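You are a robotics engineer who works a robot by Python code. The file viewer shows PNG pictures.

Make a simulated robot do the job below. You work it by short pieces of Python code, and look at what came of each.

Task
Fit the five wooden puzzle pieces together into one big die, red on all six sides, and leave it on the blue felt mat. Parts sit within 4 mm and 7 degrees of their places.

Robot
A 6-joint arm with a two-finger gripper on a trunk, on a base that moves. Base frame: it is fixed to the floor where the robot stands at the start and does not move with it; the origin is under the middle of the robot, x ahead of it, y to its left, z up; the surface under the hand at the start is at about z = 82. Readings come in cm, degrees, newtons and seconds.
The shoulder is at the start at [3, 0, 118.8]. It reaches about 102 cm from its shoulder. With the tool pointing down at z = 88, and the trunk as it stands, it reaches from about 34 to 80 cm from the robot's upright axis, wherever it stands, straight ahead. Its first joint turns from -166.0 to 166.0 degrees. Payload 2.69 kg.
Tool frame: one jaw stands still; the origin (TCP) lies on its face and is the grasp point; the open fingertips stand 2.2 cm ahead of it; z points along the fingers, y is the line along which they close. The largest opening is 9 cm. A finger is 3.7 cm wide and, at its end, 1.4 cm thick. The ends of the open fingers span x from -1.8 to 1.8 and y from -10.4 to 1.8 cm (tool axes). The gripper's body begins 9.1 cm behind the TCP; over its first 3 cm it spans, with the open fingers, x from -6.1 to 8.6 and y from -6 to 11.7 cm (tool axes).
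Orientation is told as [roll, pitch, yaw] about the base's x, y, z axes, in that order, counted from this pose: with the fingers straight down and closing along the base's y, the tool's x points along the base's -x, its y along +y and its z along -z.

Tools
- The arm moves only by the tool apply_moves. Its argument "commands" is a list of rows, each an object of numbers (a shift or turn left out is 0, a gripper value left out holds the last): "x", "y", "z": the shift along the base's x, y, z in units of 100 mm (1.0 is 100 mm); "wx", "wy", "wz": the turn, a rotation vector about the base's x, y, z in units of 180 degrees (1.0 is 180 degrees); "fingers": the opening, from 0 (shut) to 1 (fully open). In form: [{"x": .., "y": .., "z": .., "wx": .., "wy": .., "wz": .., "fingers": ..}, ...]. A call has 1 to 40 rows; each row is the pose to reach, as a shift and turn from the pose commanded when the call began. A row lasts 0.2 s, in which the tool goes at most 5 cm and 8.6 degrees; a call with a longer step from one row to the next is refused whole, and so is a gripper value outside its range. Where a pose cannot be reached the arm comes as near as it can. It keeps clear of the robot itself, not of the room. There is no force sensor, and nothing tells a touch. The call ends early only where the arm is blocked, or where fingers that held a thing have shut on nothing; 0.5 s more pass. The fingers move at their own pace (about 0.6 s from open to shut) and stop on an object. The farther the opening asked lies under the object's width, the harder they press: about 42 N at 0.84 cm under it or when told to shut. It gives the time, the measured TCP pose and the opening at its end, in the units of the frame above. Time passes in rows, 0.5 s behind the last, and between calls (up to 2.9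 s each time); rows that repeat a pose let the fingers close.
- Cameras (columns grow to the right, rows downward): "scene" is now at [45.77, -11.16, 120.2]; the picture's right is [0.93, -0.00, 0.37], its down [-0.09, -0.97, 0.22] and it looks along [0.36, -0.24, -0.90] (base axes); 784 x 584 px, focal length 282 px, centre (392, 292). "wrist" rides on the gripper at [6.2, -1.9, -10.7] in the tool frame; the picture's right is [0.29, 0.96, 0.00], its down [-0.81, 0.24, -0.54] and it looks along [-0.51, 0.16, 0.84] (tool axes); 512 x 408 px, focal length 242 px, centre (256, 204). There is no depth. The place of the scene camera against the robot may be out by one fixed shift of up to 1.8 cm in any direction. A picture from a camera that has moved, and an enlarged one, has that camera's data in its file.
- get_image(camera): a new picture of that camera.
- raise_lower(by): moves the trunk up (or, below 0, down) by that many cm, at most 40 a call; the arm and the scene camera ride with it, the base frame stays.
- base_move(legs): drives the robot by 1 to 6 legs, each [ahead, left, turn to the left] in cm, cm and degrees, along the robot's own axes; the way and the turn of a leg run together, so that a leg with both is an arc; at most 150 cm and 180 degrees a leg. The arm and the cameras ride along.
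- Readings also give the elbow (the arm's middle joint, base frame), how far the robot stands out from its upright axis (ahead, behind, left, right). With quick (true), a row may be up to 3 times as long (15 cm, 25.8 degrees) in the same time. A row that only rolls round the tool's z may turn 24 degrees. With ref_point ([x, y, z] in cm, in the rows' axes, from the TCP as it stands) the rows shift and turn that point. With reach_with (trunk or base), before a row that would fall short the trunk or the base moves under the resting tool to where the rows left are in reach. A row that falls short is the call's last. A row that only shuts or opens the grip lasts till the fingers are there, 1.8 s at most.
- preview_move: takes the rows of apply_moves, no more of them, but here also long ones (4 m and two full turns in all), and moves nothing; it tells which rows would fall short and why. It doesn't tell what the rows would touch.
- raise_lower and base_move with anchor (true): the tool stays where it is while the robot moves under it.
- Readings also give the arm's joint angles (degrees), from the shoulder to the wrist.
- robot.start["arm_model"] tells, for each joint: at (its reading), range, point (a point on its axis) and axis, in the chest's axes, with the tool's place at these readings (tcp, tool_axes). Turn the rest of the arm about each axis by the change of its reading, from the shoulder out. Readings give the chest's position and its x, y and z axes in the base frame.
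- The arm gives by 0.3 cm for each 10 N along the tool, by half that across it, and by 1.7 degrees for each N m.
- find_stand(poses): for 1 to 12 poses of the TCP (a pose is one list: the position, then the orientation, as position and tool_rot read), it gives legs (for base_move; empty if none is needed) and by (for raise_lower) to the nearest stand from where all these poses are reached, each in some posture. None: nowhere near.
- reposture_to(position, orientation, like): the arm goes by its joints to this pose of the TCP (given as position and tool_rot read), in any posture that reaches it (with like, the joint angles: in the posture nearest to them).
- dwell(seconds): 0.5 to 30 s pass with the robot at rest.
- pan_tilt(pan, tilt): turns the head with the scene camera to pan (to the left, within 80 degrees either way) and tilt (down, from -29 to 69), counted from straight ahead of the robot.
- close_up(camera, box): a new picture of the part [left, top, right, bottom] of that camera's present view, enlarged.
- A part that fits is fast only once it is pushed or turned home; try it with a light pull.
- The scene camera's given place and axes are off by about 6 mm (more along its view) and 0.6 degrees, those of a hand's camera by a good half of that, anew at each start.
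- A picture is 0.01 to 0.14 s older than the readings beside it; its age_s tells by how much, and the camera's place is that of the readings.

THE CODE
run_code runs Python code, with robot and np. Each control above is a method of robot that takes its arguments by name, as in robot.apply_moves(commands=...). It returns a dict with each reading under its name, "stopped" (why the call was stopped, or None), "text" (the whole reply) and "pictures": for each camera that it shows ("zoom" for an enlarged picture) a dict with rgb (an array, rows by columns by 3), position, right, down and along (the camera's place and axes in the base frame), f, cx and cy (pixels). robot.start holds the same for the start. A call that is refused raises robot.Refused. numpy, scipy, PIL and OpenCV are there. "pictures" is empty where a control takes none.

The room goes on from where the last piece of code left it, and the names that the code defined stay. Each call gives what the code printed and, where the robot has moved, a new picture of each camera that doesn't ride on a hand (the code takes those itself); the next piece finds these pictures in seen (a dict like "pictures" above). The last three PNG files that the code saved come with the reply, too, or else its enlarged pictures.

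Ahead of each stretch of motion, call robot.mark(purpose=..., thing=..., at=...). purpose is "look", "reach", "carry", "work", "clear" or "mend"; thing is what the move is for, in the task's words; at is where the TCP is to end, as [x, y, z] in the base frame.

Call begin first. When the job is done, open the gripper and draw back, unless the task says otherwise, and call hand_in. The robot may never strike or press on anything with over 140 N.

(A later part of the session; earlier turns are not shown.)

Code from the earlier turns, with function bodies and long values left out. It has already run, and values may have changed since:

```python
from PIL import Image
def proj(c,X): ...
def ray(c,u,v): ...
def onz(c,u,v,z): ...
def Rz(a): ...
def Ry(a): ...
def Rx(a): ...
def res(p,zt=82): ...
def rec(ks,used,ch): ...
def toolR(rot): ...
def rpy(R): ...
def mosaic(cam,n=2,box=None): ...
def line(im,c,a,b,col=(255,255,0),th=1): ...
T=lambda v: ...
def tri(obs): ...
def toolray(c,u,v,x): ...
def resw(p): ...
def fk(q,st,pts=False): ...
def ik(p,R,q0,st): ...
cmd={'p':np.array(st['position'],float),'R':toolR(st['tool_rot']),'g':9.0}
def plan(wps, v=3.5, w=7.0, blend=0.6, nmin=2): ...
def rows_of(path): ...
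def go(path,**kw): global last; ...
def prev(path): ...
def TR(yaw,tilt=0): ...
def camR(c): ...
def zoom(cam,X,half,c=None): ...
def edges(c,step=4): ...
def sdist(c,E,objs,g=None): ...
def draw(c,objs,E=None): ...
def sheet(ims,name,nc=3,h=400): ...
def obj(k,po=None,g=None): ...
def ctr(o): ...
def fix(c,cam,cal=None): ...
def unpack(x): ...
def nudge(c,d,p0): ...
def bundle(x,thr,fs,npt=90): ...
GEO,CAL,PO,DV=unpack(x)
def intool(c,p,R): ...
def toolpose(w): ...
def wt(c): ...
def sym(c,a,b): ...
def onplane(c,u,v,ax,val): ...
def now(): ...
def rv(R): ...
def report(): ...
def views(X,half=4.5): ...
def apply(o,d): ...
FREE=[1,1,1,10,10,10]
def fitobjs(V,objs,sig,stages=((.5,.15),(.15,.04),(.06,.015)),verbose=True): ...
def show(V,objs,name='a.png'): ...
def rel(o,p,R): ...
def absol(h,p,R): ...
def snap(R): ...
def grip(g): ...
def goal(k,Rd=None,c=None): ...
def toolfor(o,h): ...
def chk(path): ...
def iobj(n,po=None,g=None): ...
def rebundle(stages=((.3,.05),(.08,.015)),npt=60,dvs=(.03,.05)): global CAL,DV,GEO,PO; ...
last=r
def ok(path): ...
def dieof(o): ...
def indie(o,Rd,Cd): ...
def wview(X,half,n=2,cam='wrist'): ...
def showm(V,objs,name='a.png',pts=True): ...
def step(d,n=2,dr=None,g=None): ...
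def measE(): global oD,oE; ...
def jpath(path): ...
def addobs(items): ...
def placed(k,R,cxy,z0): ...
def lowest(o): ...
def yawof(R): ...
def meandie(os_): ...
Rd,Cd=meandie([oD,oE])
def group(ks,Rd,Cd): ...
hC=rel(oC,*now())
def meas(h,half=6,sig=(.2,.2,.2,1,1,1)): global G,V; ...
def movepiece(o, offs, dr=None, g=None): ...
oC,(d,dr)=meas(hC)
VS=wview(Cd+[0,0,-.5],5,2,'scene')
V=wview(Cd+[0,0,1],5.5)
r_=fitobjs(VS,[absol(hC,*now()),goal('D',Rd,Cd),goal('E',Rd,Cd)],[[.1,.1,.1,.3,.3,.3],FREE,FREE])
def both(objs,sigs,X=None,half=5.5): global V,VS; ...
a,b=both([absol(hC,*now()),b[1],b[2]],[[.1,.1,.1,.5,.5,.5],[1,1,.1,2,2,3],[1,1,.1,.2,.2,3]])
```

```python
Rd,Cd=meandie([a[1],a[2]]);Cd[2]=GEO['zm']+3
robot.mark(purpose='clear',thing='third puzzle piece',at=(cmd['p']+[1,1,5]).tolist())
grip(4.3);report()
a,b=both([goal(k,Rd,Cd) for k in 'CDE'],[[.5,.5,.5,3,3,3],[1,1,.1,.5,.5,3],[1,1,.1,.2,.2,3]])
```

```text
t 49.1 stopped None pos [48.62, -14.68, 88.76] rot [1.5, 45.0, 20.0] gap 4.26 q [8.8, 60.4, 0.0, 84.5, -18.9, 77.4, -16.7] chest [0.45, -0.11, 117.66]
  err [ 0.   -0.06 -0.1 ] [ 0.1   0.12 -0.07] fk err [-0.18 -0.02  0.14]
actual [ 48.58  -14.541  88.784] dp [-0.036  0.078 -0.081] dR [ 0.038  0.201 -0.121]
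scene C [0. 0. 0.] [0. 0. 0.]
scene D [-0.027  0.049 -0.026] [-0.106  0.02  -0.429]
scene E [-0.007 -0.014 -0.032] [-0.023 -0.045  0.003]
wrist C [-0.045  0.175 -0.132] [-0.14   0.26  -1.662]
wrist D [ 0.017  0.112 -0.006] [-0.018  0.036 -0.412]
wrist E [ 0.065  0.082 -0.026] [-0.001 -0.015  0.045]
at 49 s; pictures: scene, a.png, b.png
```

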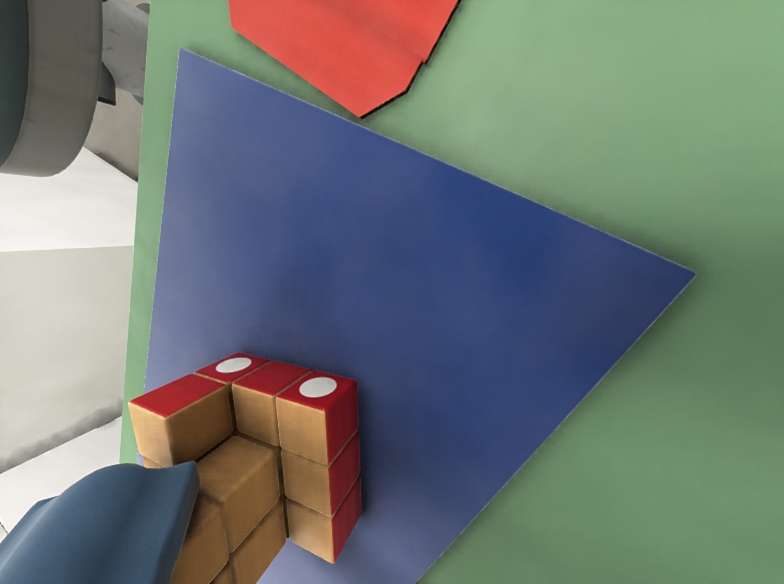

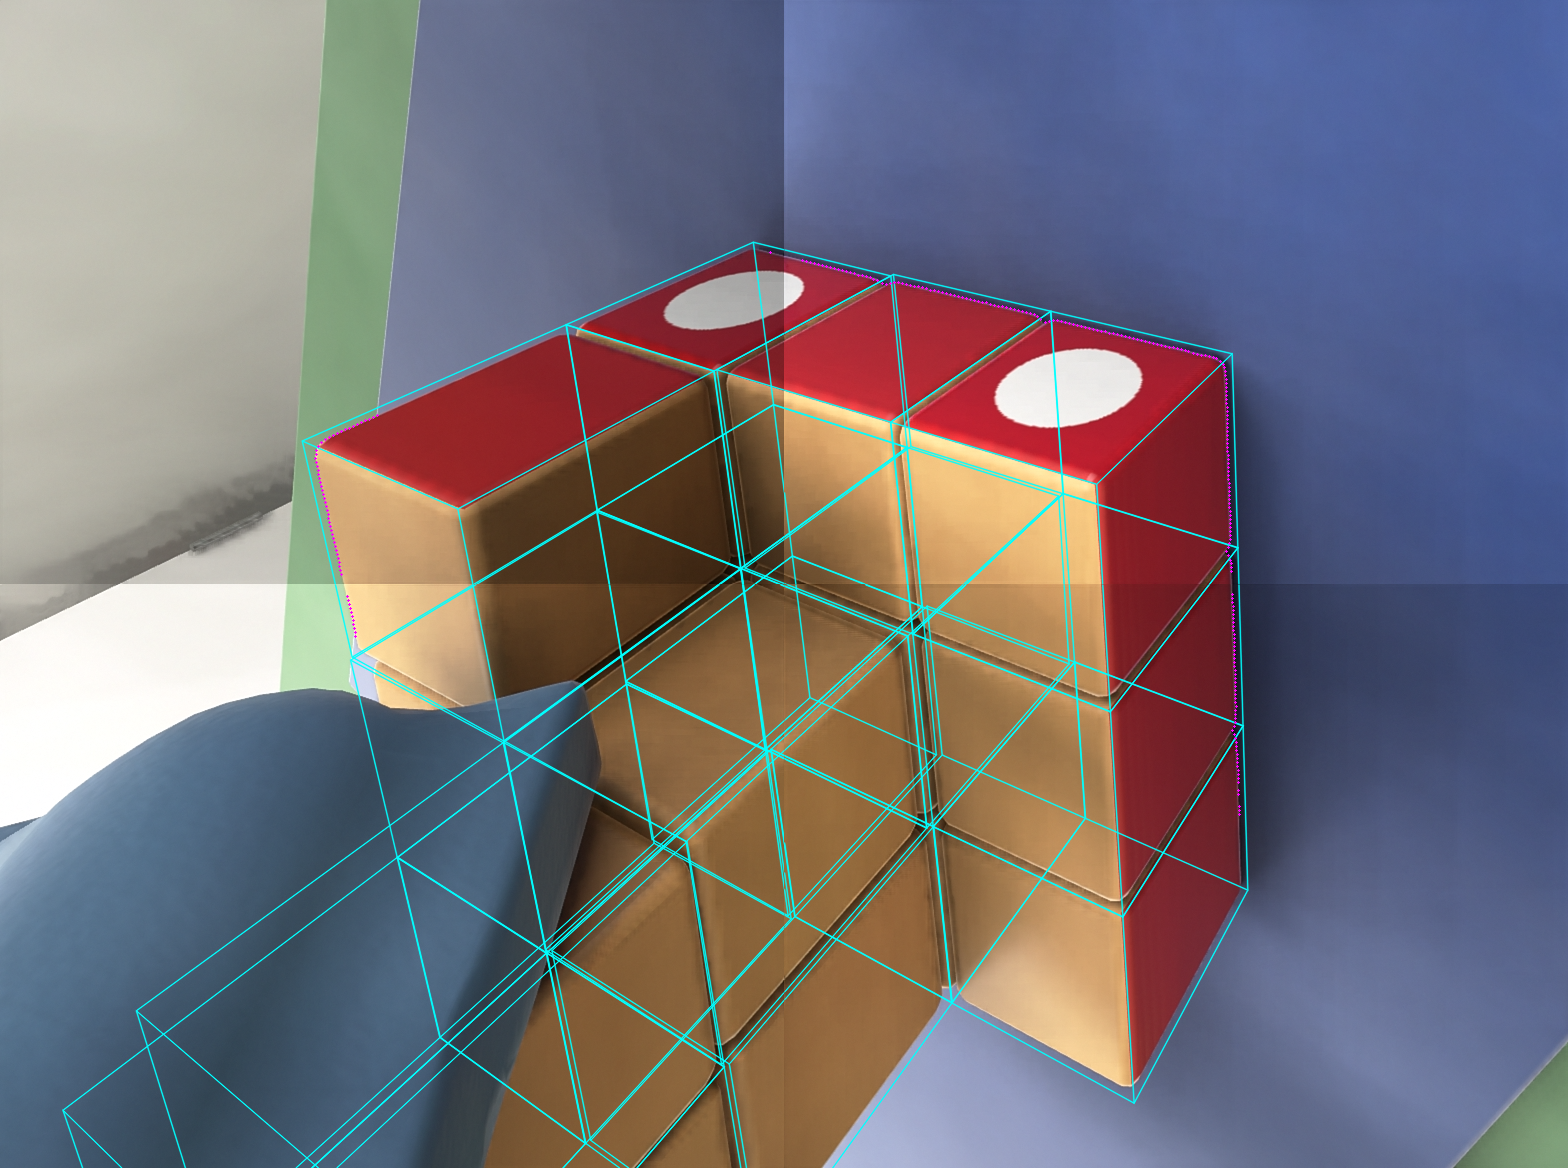

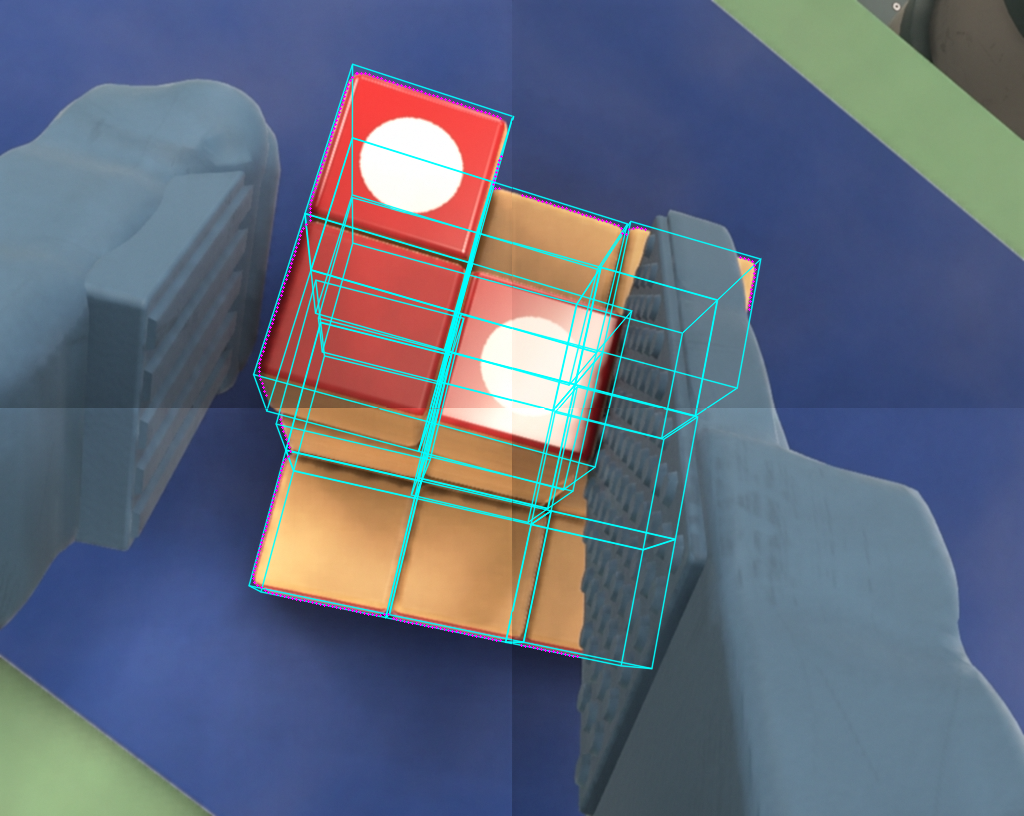

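```python
cur={'C':b[0],'D':b[1],'E':b[2]}
oA=obj('A');RA=TR(PO['A'][2]);gA=oA[2]+oA[1]@[1.0,-3,0];gA[2]=GEO['zt']+2+.25+2.25
pre=gA+0.6*RA[:,1]+[0,0,3.2]
path=plan([(cmd['p']+Rd@[0.4,-0.1,0.6],None,5.0,1.0),(cmd['p']+Rd@[0.6,-1.5,4.5],None,5.0,2.2),(pre+[0,0,3],RA,3.7),(pre,RA,3.7,2.0)],w=7.8,blend=.4)
jpath(path);ok(path)
robot.mark(purpose='reach',thing='fourth puzzle piece (red-topped cube)',at=gA.tolist())
go(path);report()
V=wview(ctr(oA),5);o=fitobjs(V,[oA],[[1,1,.3,.2,.2,5]])[0];h=rel(o,*now());c=h[2]+h[1]@[1,-3,1];print(c);showm(V,[o])
```

```text
max step [1. 2. 1. 3. 7. 2.] end [  3.  55.  82.   0.  43. -27.] min pitch 43.0
12 3.22 7.35 every row is in reach
t 52.0 stopped None pos [66.91, -3.73, 89.76] rot [-0.1, 0.1, 23.3] gap 3.82 q [3.2, 53.8, 0.0, 83.1, -0.1, 42.8, -26.4] chest [0.47, -0.06, 117.66]
  err [-0.11  0.15  0.08] [-0.13  0.05  0.07] fk err [-0.29  0.32  0.26]
actual [66.794 -3.556 89.581] dp [-0.227  0.327 -0.095] dR [-0.111  0.016  0.075]
n [74, 111, 106, 66] med [0.002, 0.003, 0.0025, 0.0029]
  A shift [-0.106  0.025 -0.117  0.053 -0.192  0.123] sd [0.004 0.004 0.014 0.095 0.117 0.069]
[ 0.    -0.912  5.715]
at 52 s; pictures: scene, a.png
```

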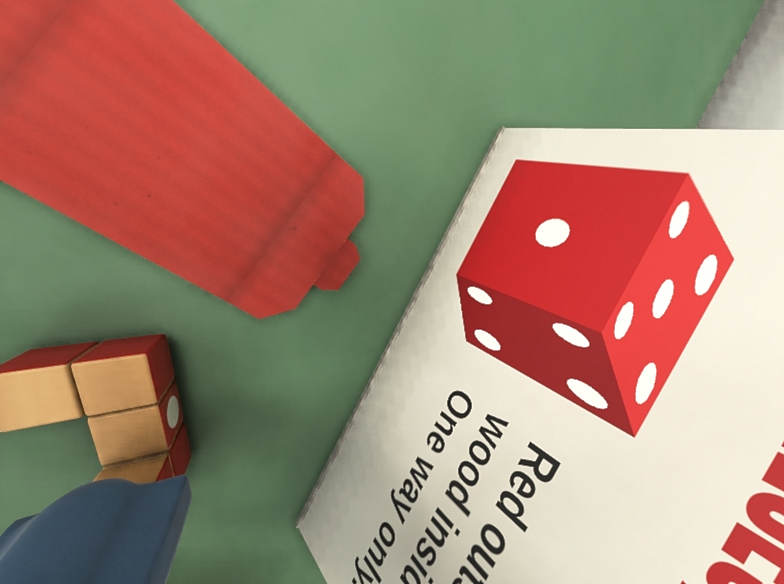

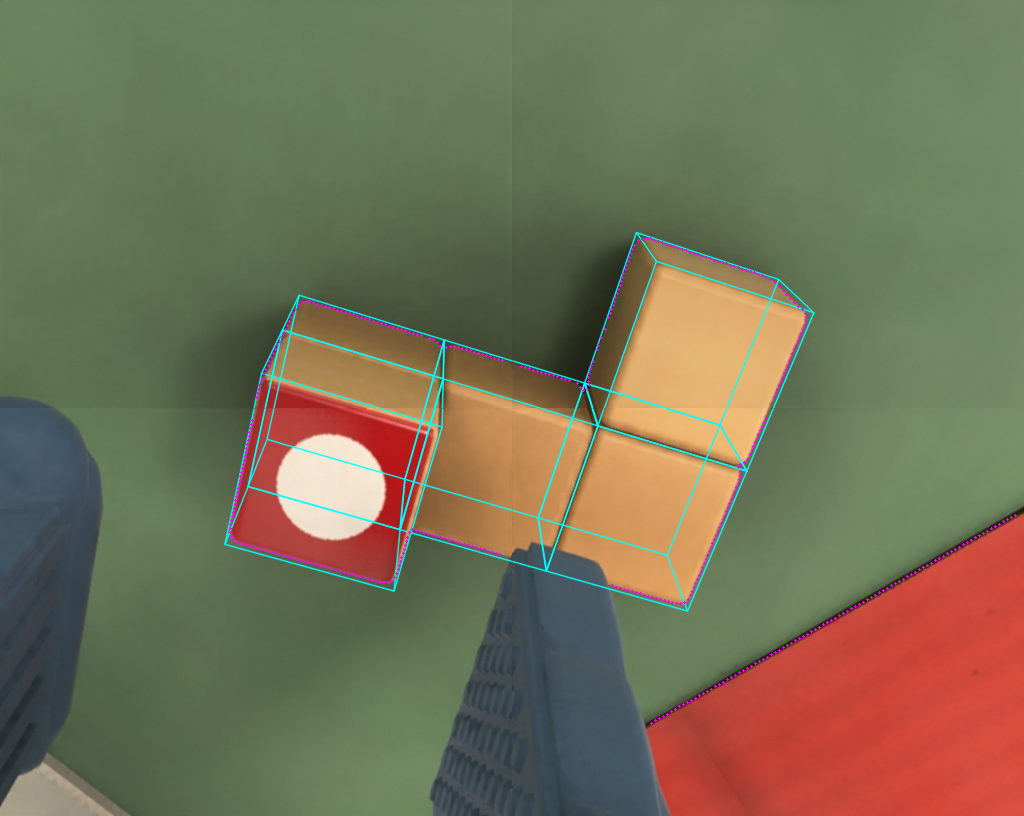

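```python
R=cmd['R'];p=cmd['p']+R@[0.05,-0.8,3.22]
path=plan([(p+R@[0,0.35,-1.2],None,None),(p,None,None)],v=1.5)
go(ok(path));report()
V=wview(ctr(oA),5);o=fitobjs(V,[oA],[[1,1,.3,.2,.2,5]])[0];h=rel(o,*now());c=h[2]+h[1]@[1,-3,1];print(c)
assert abs(c[0])<.3 and abs(c[2]-2.45)<.25 and c[1]>-.3
grip(1.35);report()
V=wview(ctr(oA),5);o=fitobjs(V,[o],[FREE])[0];hA=rel(o,*now());print(hA[2]+hA[1]@[1,-3,1],rv(hA[1]@snap(hA[1]).T));showm(V,[o])
```

```text
4 1.22 0.0 every row is in reach
t 53.1 stopped None pos [67.25, -4.58, 86.48] rot [-0.1, 0.1, 23.3] gap 3.82 q [4.0, 57.5, 0.0, 81.4, -0.1, 41.0, -27.2] chest [0.49, -0.07, 117.66]
  err [-0.04  0.06  0.02] [-0.13  0.05  0.07] fk err [-0.3   0.16  0.19]
actual [67.238 -4.444 86.399] dp [-0.053  0.194 -0.056] dR [-0.147  0.     0.061]
n [70, 97, 71, 78] med [0.0017, 0.0016, 0.0022, 0.0012]
  A shift [ 0.037 -0.012 -0.144 -0.103 -0.142 -0.153] sd [0.005 0.004 0.01  0.114 0.127 0.073]
[-0.052 -0.024  2.561]
t 54.2 stopped None pos [67.23, -4.6, 86.47] rot [0.1, 0.2, 23.4] gap 1.85 q [4.1, 57.6, 0.0, 81.2, 0.1, 41.2, -27.5] chest [0.47, -0.07, 117.66]
  err [-0.06  0.04  0.01] [0.01 0.22 0.17] fk err [-0.29  0.1   0.18]
actual [67.271 -4.473 86.598] dp [-0.021  0.165  0.142] dR [0.078 0.207 0.05 ]
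n [73, 97, 35, 82] med [0.0012, 0.002, 0.0022, 0.0014]
  A shift [ 0.033  0.026  0.249 -0.591 -0.28   0.004] sd [0.007 0.01  0.012 0.284 0.225 0.111]
[-0.079  0.014  2.498] [ 0.958 -0.274  0.2  ]
at 54 s; pictures: scene, a.png
```

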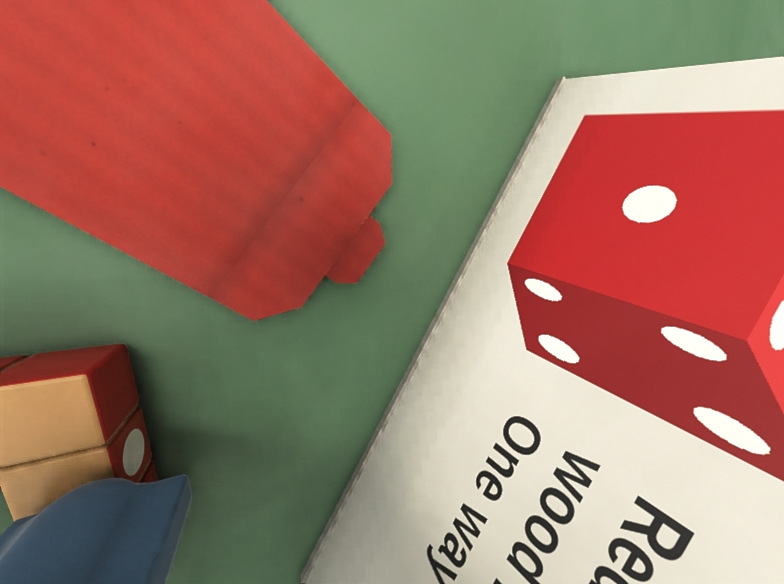

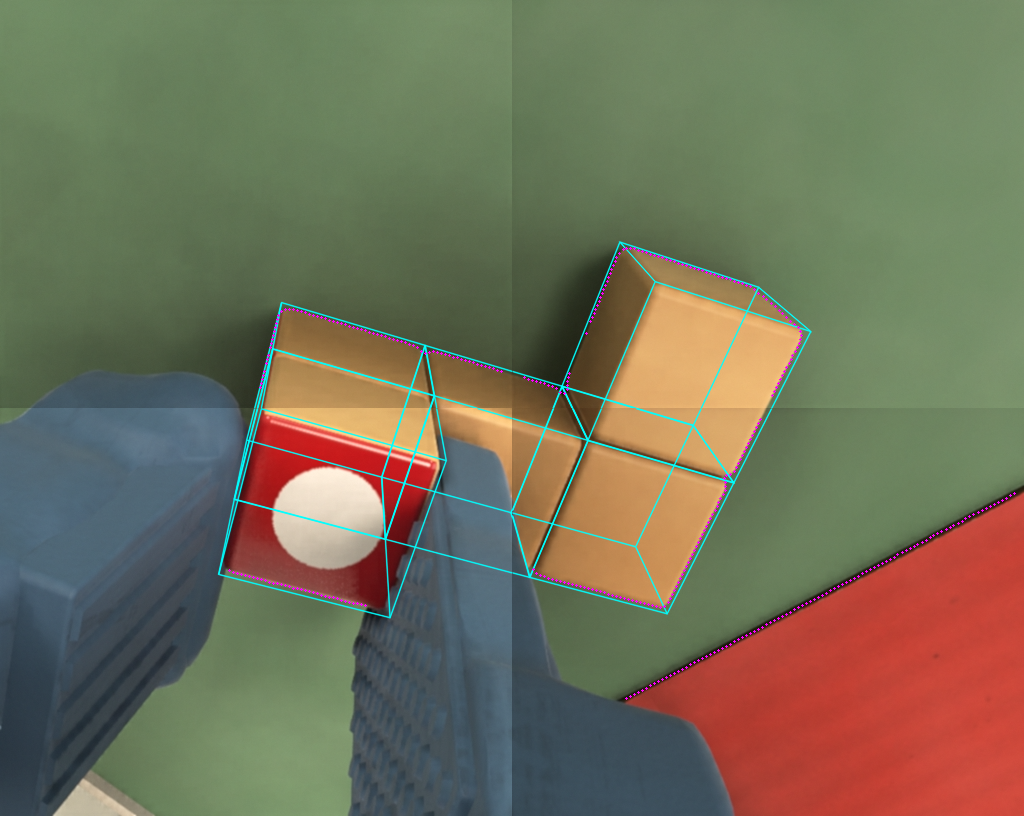

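```python
pf,Rf=toolfor(goal('A',Rd,Cd),hA);print(pf,rpy(Rf))
path=plan([(cmd['p']+[0,0,3.8],None,None,1.8),(pf+Rd@[1.5,-3.5,2],Rf,None),(pf+Rd@[0.5,-0.9,0.7],Rf,None,1.4)],w=7.8,blend=.4)
jpath(path);ok(path)
robot.mark(purpose='carry',thing='fourth puzzle piece into the die',at=pf.tolist())
go(path);report()
ON=[.5,.5,.12,.2,.2,3]
def measall(h,ks,half=6.5,X=None):
    global V
    o=absol(h,*now());V=wview(Cd+[0,0,1.5] if X is None else X,half)
    r_=fitobjs(V,[o]+[cur[k] for k in ks],[[.3,.3,.3,3,3,3]]+[ON]*len(ks))
    for x in r_:print(x[0],*indie(x,Rd,Cd))
    showm(V,r_);showm(V,[],'b.png',False);return r_
r_=measall(hA,'CDE')
```

```text
[ 51.795 -15.528  88.776] [ 0.958  0.272 19.594]
max step [2. 3. 6. 0. 3. 2.] end [ 17.  43. 109.   1.  29. -38.] min pitch 29.0
11 3.18 0.79 every row is in reach
t 56.8 stopped None pos [52.35, -14.76, 89.45] rot [1.2, 0.5, 19.7] gap 1.85 q [16.9, 42.9, 0.0, 109.1, 1.3, 28.9, -37.9] chest [0.43, 0.02, 117.56]
  err [-0.13 -0.   -0.03] [0.15 0.3  0.1 ] fk err [-0.26  0.24  0.12]
actual [ 52.288 -14.625  89.561] dp [-0.19   0.132  0.085] dR [0.023 0.275 0.141]
n [108, 112, 51, 83] med [0.0027, 0.0017, 0.0026, 0.0009]
  A shift [-0.003 -0.008  0.02   0.179  0.023  0.021] sd [0.009 0.017 0.017 0.413 0.451 0.152]
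  C shift [ 0.031  0.012  0.077 -0.042  0.193 -0.211] sd [0.006 0.008 0.081 0.194 0.162 0.13 ]
  D shift [-0.018  0.03   0.046  0.007 -0.004 -0.137] sd [0.018 0.023 0.063 0.199 0.197 0.374]
  E shift [ 0.058  0.034  0.037  0.004  0.003 -0.334] sd [0.058 0.038 0.101 0.2   0.2   0.738]
A [ 0.682 -0.745  0.816] [ 0.214 -0.289  0.163]
C [-0.044  0.141 -0.055] [ 0.057  0.239 -1.872]
D [0.051 0.118 0.04 ] [-0.024  0.032 -0.549]
E [0.077 0.016 0.011] [ 0.    -0.02  -0.289]
at 57 s; pictures: scene, a.png, b.png
```

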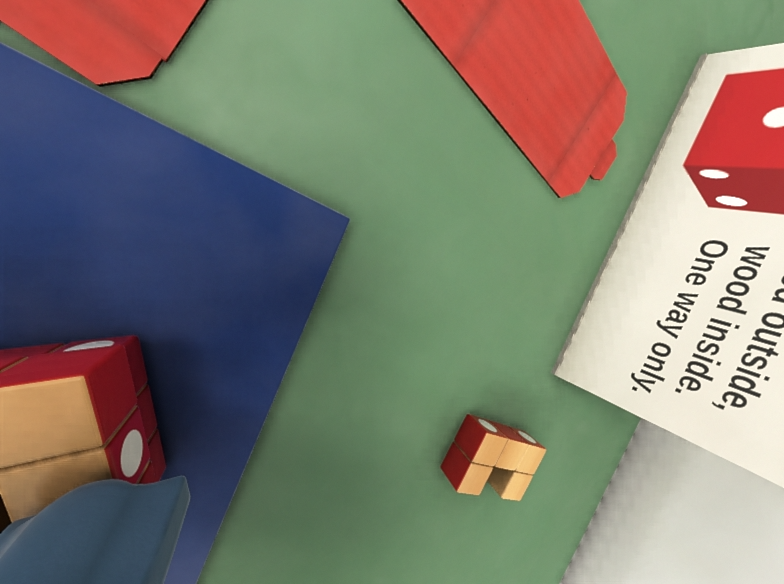

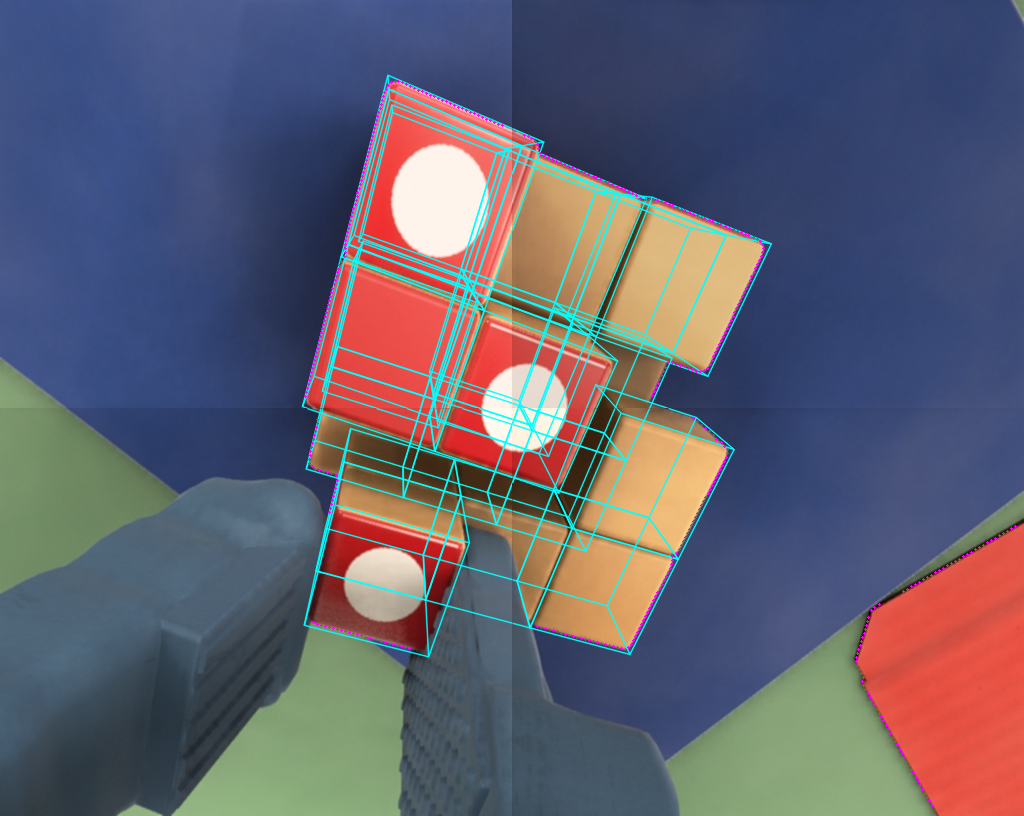

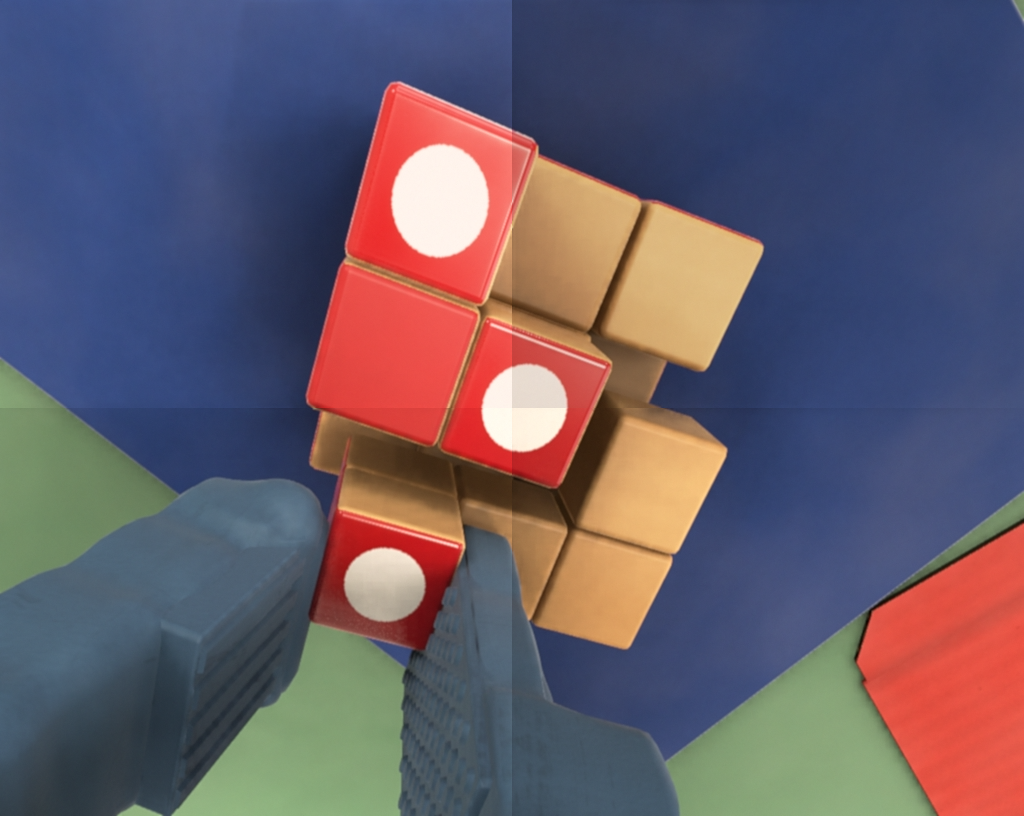

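```python
for x in r_[1:]:cur[x[0]]=x
G=group('DE',Rd,Cd)
t=np.array([-0.5,0.62,-0.65])
movepiece(r_[0],[t*[.25,.25,.4],t*[.7,.7,.85],t],[-0.1,0.2,-0.5]);report()
r_=measall(hA,'CDE')
```

```text
t 57.6 stopped None pos [51.94, -15.3, 88.91] rot [0.7, 0.0, 19.3] gap 1.85 q [17.7, 43.3, 0.0, 109.8, 1.3, 27.2, -38.1] chest [0.43, -0.0, 117.56]
  err [-0.11  0.15  0.08] [ 0.   -0.18  0.21] fk err [-0.2   0.27  0.14]
actual [ 52.009 -15.361  88.861] dp [-0.04   0.086  0.028] dR [-0.04  -0.185  0.124]
n [100, 86, 36, 67] med [0.002, 0.0027, 0.0011, 0.0015]
  A shift [-0.003  0.006  0.014 -0.157 -0.296 -0.027] sd [0.038 0.031 0.084 0.827 1.009 0.369]
  C shift [ 0.096 -0.09  -0.046  0.049  0.062 -0.068] sd [0.005 0.004 0.053 0.148 0.154 0.16 ]
  D shift [ 0.107 -0.143  0.004 -0.018  0.067  0.165] sd [0.014 0.028 0.059 0.197 0.174 0.338]
  E shift [ 0.044 -0.126 -0.007 -0.013 -0.005  0.588] sd [0.075 0.054 0.115 0.196 0.2   0.858]
A [ 0.093 -0.274  0.085] [-0.49   0.543 -0.404]
C [-0.16   0.081 -0.1  ] [ 0.1    0.173 -1.94 ]
D [-0.119  0.065  0.045] [ 0.045  0.027 -0.384]
E [-0.056  0.016  0.003] [-0.    -0.006  0.299]
at 58 s; pictures: scene, a.png, b.png
```

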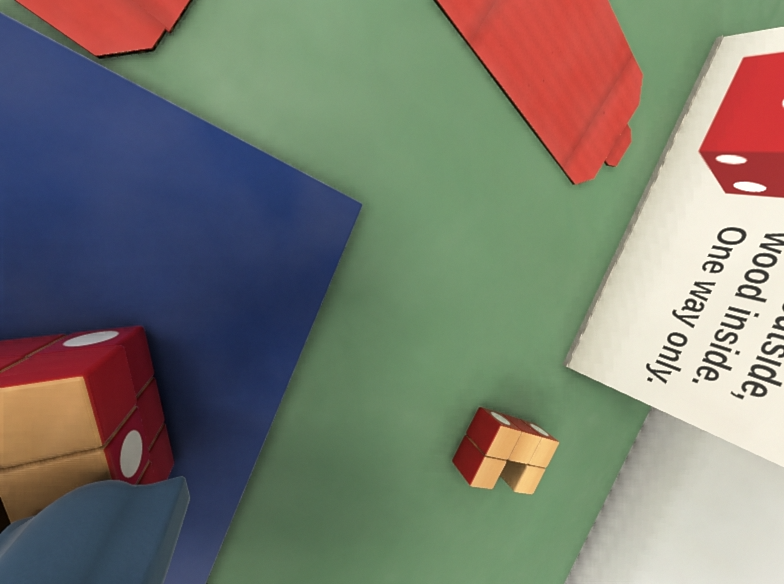

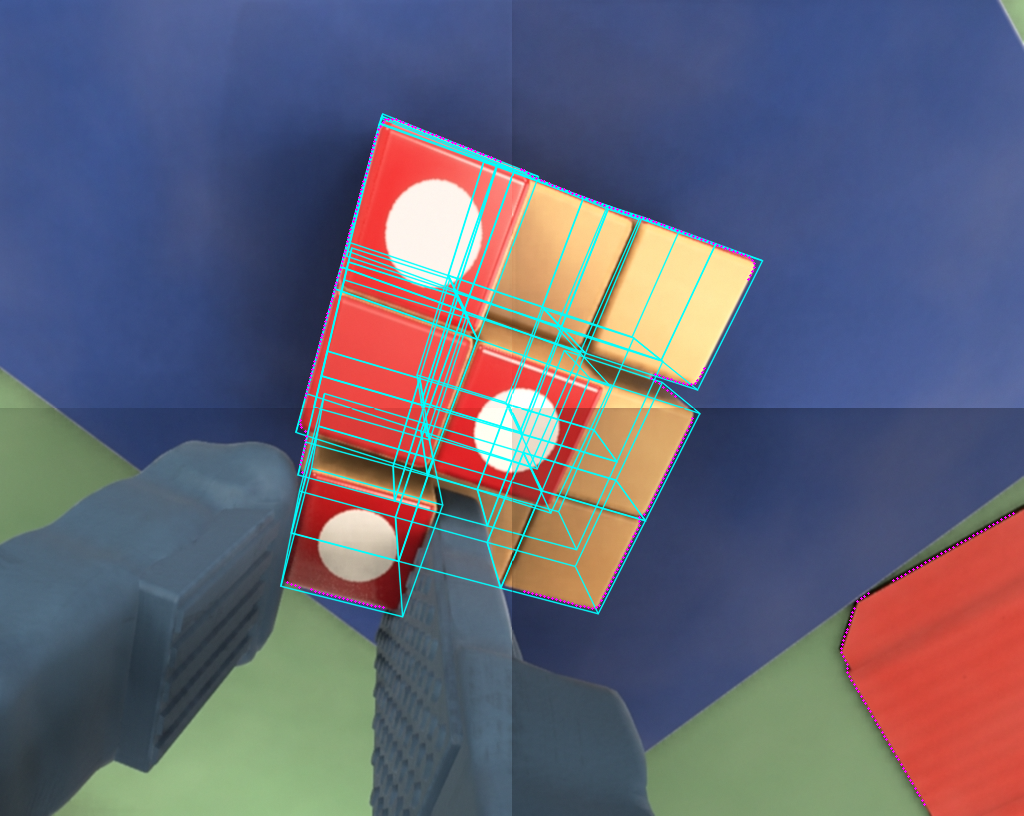

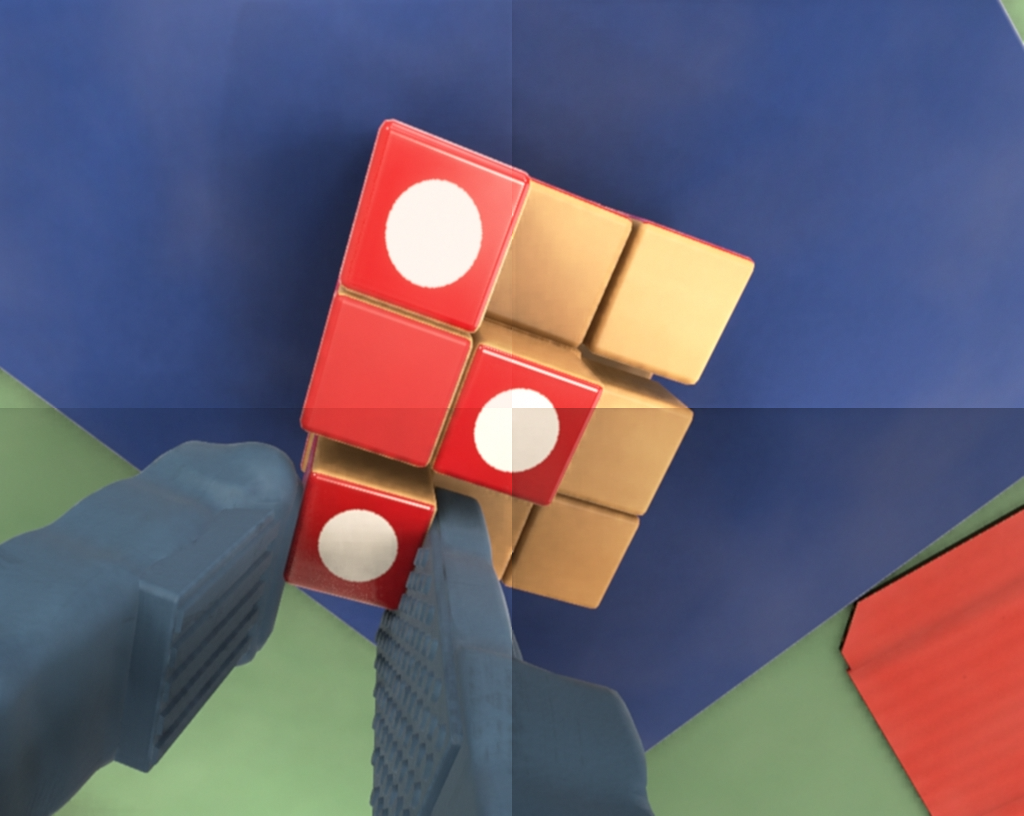

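```python
for x in r_[1:]:cur[x[0]]=x
movepiece(r_[0],[[-0.1,0.15,0],[-0.17,0.28,-0.02],[-0.17,0.28,-0.12]]);report()
r_=measall(hA,'CDE')
```

```text
t 58.6 stopped None pos [51.7, -15.57, 88.69] rot [0.7, 0.1, 19.3] gap 1.85 q [18.1, 43.4, 0.0, 110.0, 1.2, 26.9, -38.4] chest [0.43, 0.01, 117.56]
  err [-0.14  0.13 -0.02] [-0.03 -0.09  0.21] fk err [-0.22  0.21  0.1 ]
actual [ 51.643 -15.619  88.713] dp [-0.199  0.082  0.   ] dR [ 0.    -0.065  0.182]
n [100, 97, 32, 60] med [0.0025, 0.0031, 0.0009, 0.0009]
  A shift [ 0.001  0.001  0.009  0.096 -0.091  0.077] sd [0.035 0.059 0.088 1.135 1.282 0.44 ]
  C shift [-0.116 -0.008 -0.    -0.028 -0.009  0.001] sd [0.01  0.005 0.074 0.168 0.191 0.2  ]
  D shift [-0.135  0.006  0.008  0.032 -0.103 -0.273] sd [0.015 0.044 0.097 0.194 0.143 0.144]
  E shift [-0.025 -0.    -0.001 -0.004 -0.001 -0.031] sd [0.447 0.192 0.12  0.199 0.2   2.938]
A [-0.034  0.159 -0.063] [-0.279  0.16  -0.242]
C [-0.129  0.193 -0.101] [ 0.101  0.203 -1.939]
D [-0.069  0.19   0.053] [-0.063  0.031 -0.657]
E [-0.048  0.04   0.003] [-0.    -0.002  0.269]
at 59 s; pictures: scene, a.png, b.png
```

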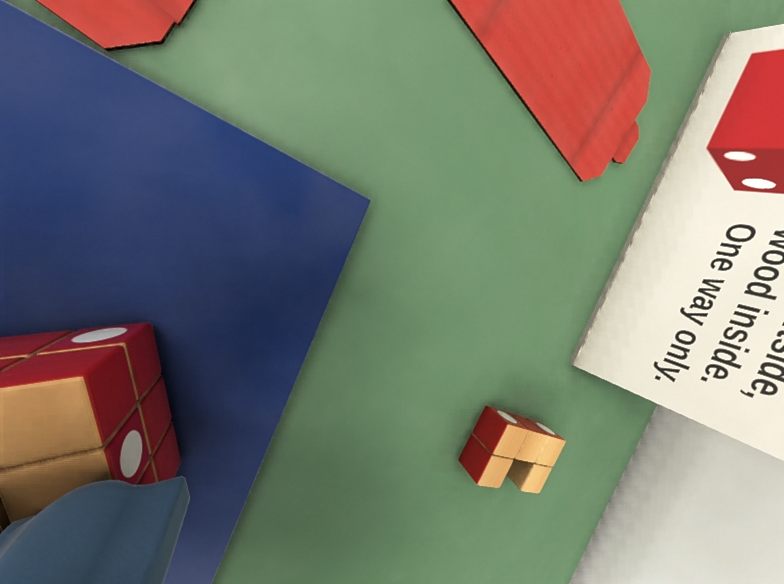

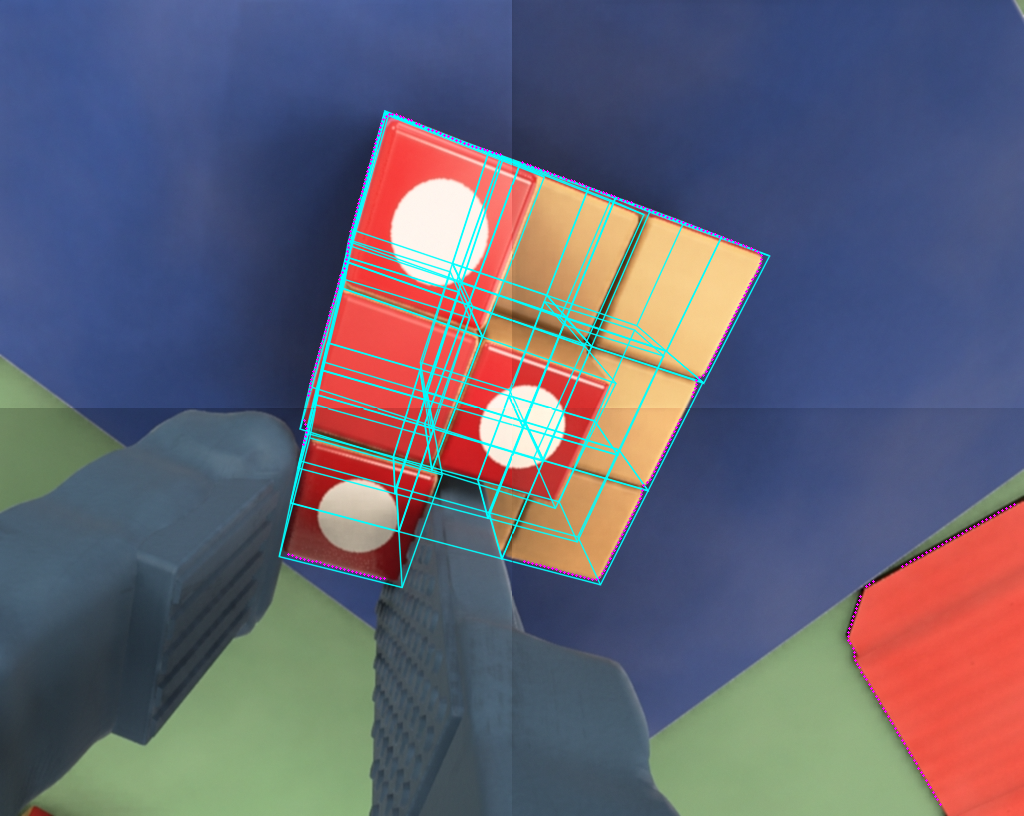

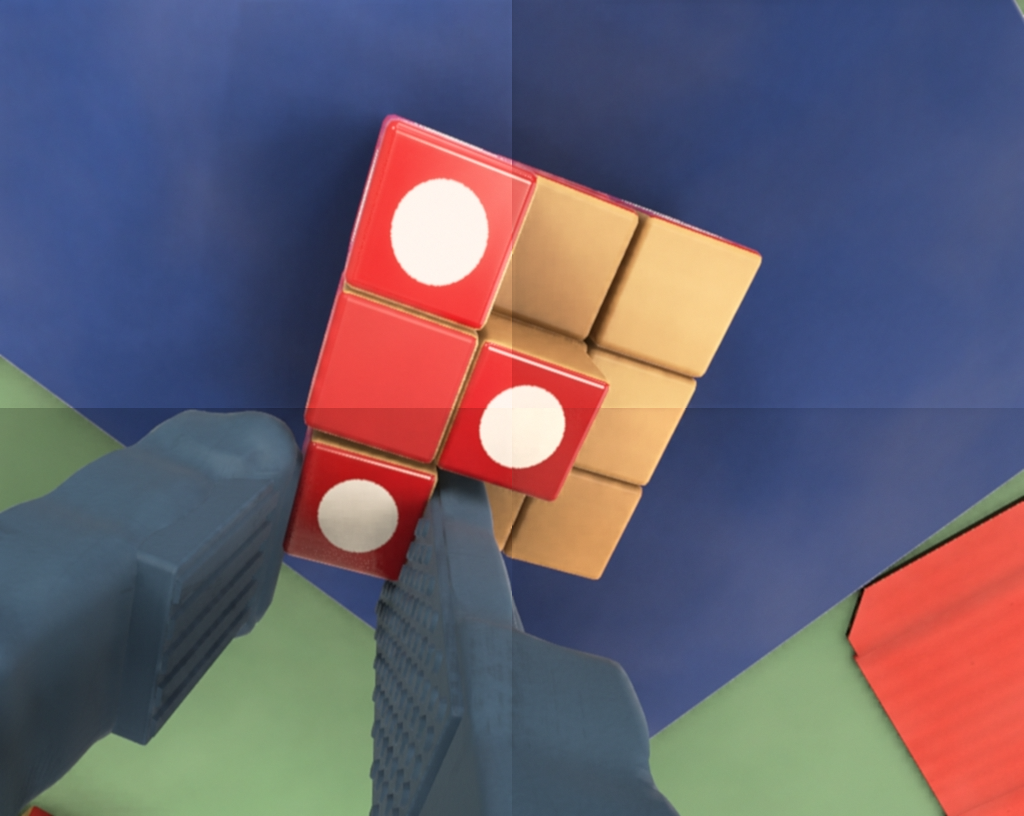

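```python
oB=obj('B');RB=TR(PO['B'][2]+90,45);gB=oB[2]+oB[1]@[-1,1,1]-RB@[-0.6,0,0.46]
def handpts(g):
    prof=np.array([(-7.0,2.1),(-8.0,1.0),(-7.6,-.85),(-7.6,-1.3),(-7.25,-2.9),(-6.9,-4),(-6.7,-5),(-6.3,-7)]);a=np.radians((g-5.88)/.168);r=prof-[-4.3,-8.7]
    r=np.c_[r[:,0]*np.cos(a)-r[:,1]*np.sin(a),r[:,0]*np.sin(a)+r[:,1]*np.cos(a)]+[-4.3,-8.7]
    return np.array([(x,y,z) for x in(-1.85,1.85) for y,z in r]+[(x,y,z) for x in(-6.1,0,8.6) for y in(-6,11.7) for z in(-9.1,-12.1,-16)])
sF=np.array([74.05,-10.1,82.1]);sU=np.array([80.6,-10.76,95.97])-sF;sV=np.array([76.56,13.86,82.1])-sF
def signd(p,R,g):
    X=handpts(g)@R.T+p-sF;a=np.clip(X@sU/(sU@sU),0,1);b=np.clip(X@sV/(sV@sV),0,1);return np.linalg.norm(X-np.outer(a,sU)-np.outer(b,sV),axis=1).min()
pre=gB+0.5*RB[:,1]+oB[1]@[0,-0.5,3.0]
robot.mark(purpose='clear',thing='fourth puzzle piece',at=(cmd['p']+[1,1,4]).tolist())
grip(3.3)
r_=measall(hA,'CDE')
for x in r_:cur[x[0]]=x
path=plan([(cmd['p']+Rd@[0.4,-0.4,0.5],None,3.6,1.0),(cmd['p']+Rd@[0.7,-2.5,4.0],None,4.5,2.2),(pre+[-2,0,2.5],RB,7.1),(pre,RB,7.1,2.0)],w=7.8,blend=.4)
print('sign',min(signd(*x) for x in path),signd(gB+.4*RB[:,1],RB,7.1),signd(gB,RB,7.1));assert min(signd(*x) for x in path)>1.5
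jpath(path);ok(path+[(gB,RB,7.1)])
robot.mark(purpose='reach',thing='last puzzle piece (flat U)',at=gB.tolist())
go(path);report()
V=wview(ctr(oB),5);o=fitobjs(V,[oB],[[1,1,.3,.2,.2,5]])[0];h=rel(o,*now());c=h[2]+h[1]@[-1,1,1];print(c);showm(V,[o])
Image.fromarray(robot.get_image(camera='wrist')['pictures']['wrist']['rgb']).save('c.png')
```

```text
t 59.6 stopped None pos [51.68, -15.59, 88.65] rot [0.8, 0.1, 19.1] gap 3.33 q [18.1, 43.5, 0.0, 110.0, 1.3, 26.9, -38.5] chest [0.43, 0.02, 117.56]
  err [-0.16  0.11 -0.06] [ 0.06 -0.05  0.01] fk err [-0.27  0.25  0.02]
n [100, 98, 60, 60] med [0.0031, 0.0039, 0.0014, 0.0011]
  A shift [ 0.057 -0.039  0.039  0.183  0.03  -0.287] sd [0.009 0.008 0.018 0.203 0.335 0.138]
  C shift [-0.112 -0.011 -0.012 -0.025 -0.015 -0.056] sd [0.01  0.005 0.093 0.173 0.194 0.207]
  D shift [-0.13   0.011 -0.017  0.044 -0.137 -0.41 ] sd [0.013 0.042 0.09  0.194 0.144 0.143]
  E shift [-0.025 -0.043 -0.001 -0.007 -0.002 -0.656] sd [0.427 0.153 0.12  0.199 0.2   0.507]
A [-0.09   0.144 -0.072] [-0.158 -0.033 -0.618]
C [-0.133  0.19  -0.112] [ 0.094  0.202 -1.996]
D [-0.066  0.184  0.027] [-0.099  0.031 -0.794]
E [-0.088  0.053  0.003] [-0.     0.002 -0.357]
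sign 2.1443820726948335 0.768638561184924 0.526434049508211
max step [2. 3. 4. 7. 4. 2.] end [ -2.  67.  72. -51.  64. -46.] min pitch 28.0
17 3.08 7.46 every row is in reach
t 63.2 stopped None pos [67.13, -14.17, 87.76] rot [-0.1, 44.6, 80.7] gap 7.13 q [-2.0, 66.0, 0.0, 72.7, -50.5, 63.5, -45.9] chest [0.65, 0.03, 117.57]
  err [0.01 0.11 0.03] [ 0.38 -0.13 -0.06] fk err [-0.08  0.17  0.23]
actual [ 66.994 -14.205  87.772] dp [-0.129  0.077  0.046] dR [ 0.301 -0.138  0.015]
n [144, 105, 73, 49] med [0.0016, 0.0021, 0.0039, 0.0016]
  B shift [-0.116 -0.059 -0.052  0.147 -0.09   0.06 ] sd [0.002 0.004 0.01  0.153 0.132 0.062]
[-3.032 -0.525  2.41 ]
at 63 s; pictures: scene, b.png, a.png, c.png
```

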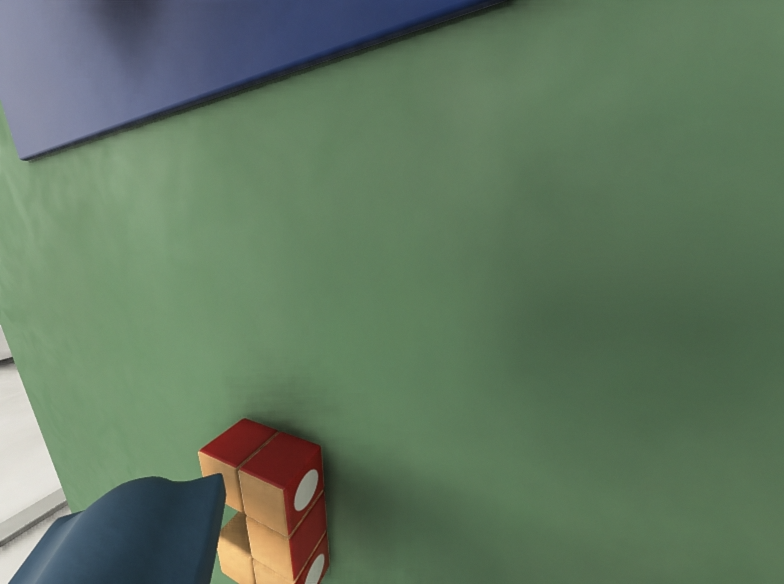

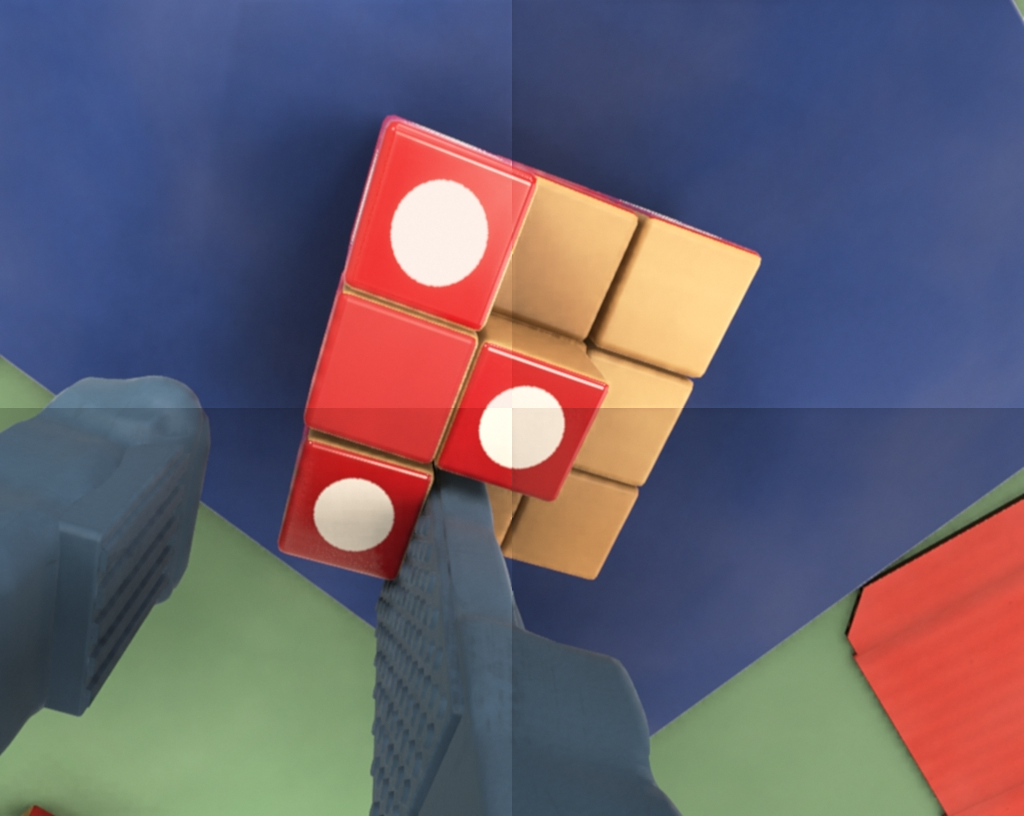

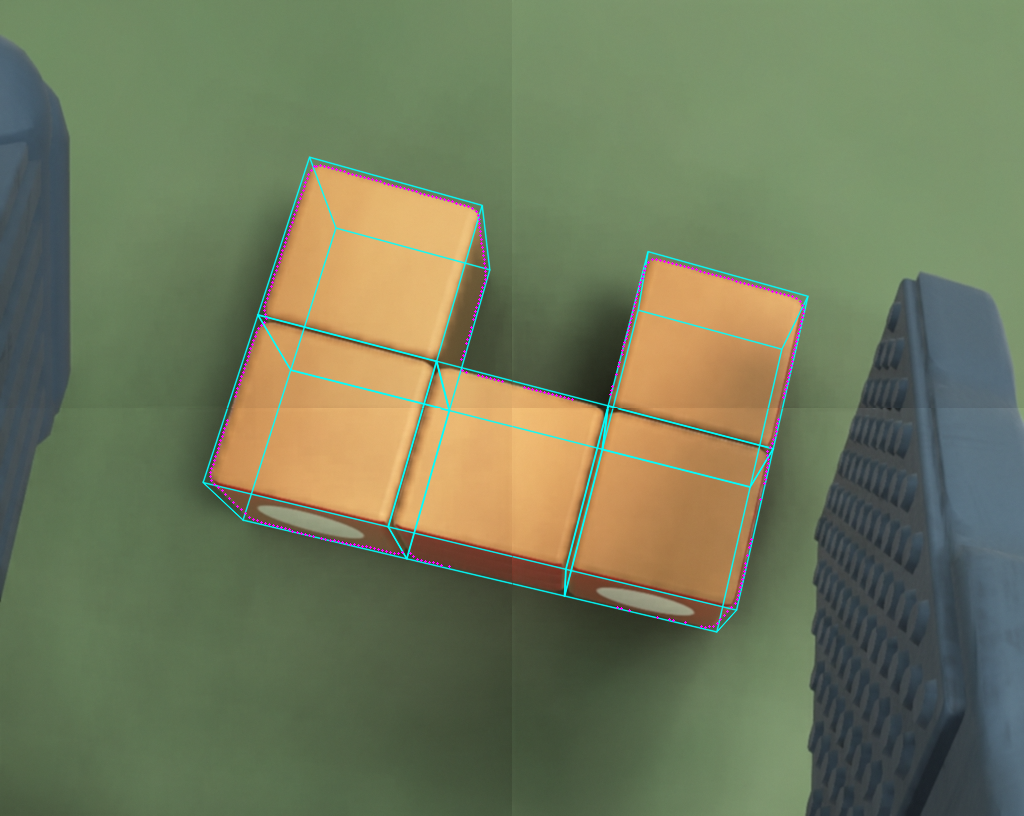

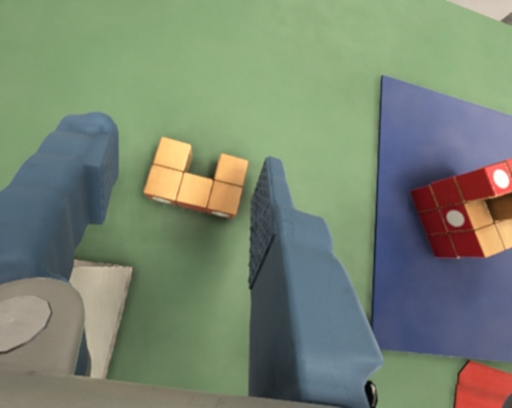

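```python
pn,Rn=now();RB=TR(PO['B'][2]+90,40);gB=o[2]+o[1]@[-1,1,1]-RB@[-0.55,0,0.56];e=pn-cmd['p']
path=plan([(gB-e+0.42*RB[:,1]+[0,-.15,1.3],RB,6.9),(gB-e+0.2*RB[:,1],RB,6.75)],v=1.2,blend=.3)
print('sign',[round(signd(*x),2) for x in path]);assert min(signd(*x) for x in path)>.9
go(ok(path));report()
V=wview(ctr(oB),5);o=fitobjs(V,[oB],[[1,1,.3,.2,.2,5]])[0];h=rel(o,*now());c=h[2]+h[1]@[-1,1,1];print(c);showm(V,[o])
Image.fromarray(robot.get_image(camera='wrist')['pictures']['wrist']['rgb']).save('c.png')
```

```text
sign [np.float64(2.06), np.float64(1.86), np.float64(1.53), np.float64(1.16), np.float64(1.04)]
5 0.89 2.27 every row is in reach
t 64.7 stopped None pos [67.47, -13.81, 84.52] rot [0.3, 39.9, 80.8] gap 6.85 q [-1.1, 68.2, 0.0, 71.2, -47.0, 59.5, -47.9] chest [0.64, 0.02, 117.57]
  err [-0.04  0.13 -0.14] [ 0.14  0.21 -0.22] fk err [-0.18  0.27  0.11]
actual [ 67.43  -13.6    84.606] dp [-0.083  0.34  -0.058] dR [ 0.226  0.091 -0.082]
n [149, 92, 53, 22] med [0.0017, 0.0022, 0.0047, 0.005]
  B shift [-0.039  0.051 -0.146  0.037 -0.11   0.048] sd [0.002 0.004 0.009 0.158 0.136 0.075]
[-0.435 -0.257  0.65 ]
at 65 s; pictures: scene, a.png, c.png
```

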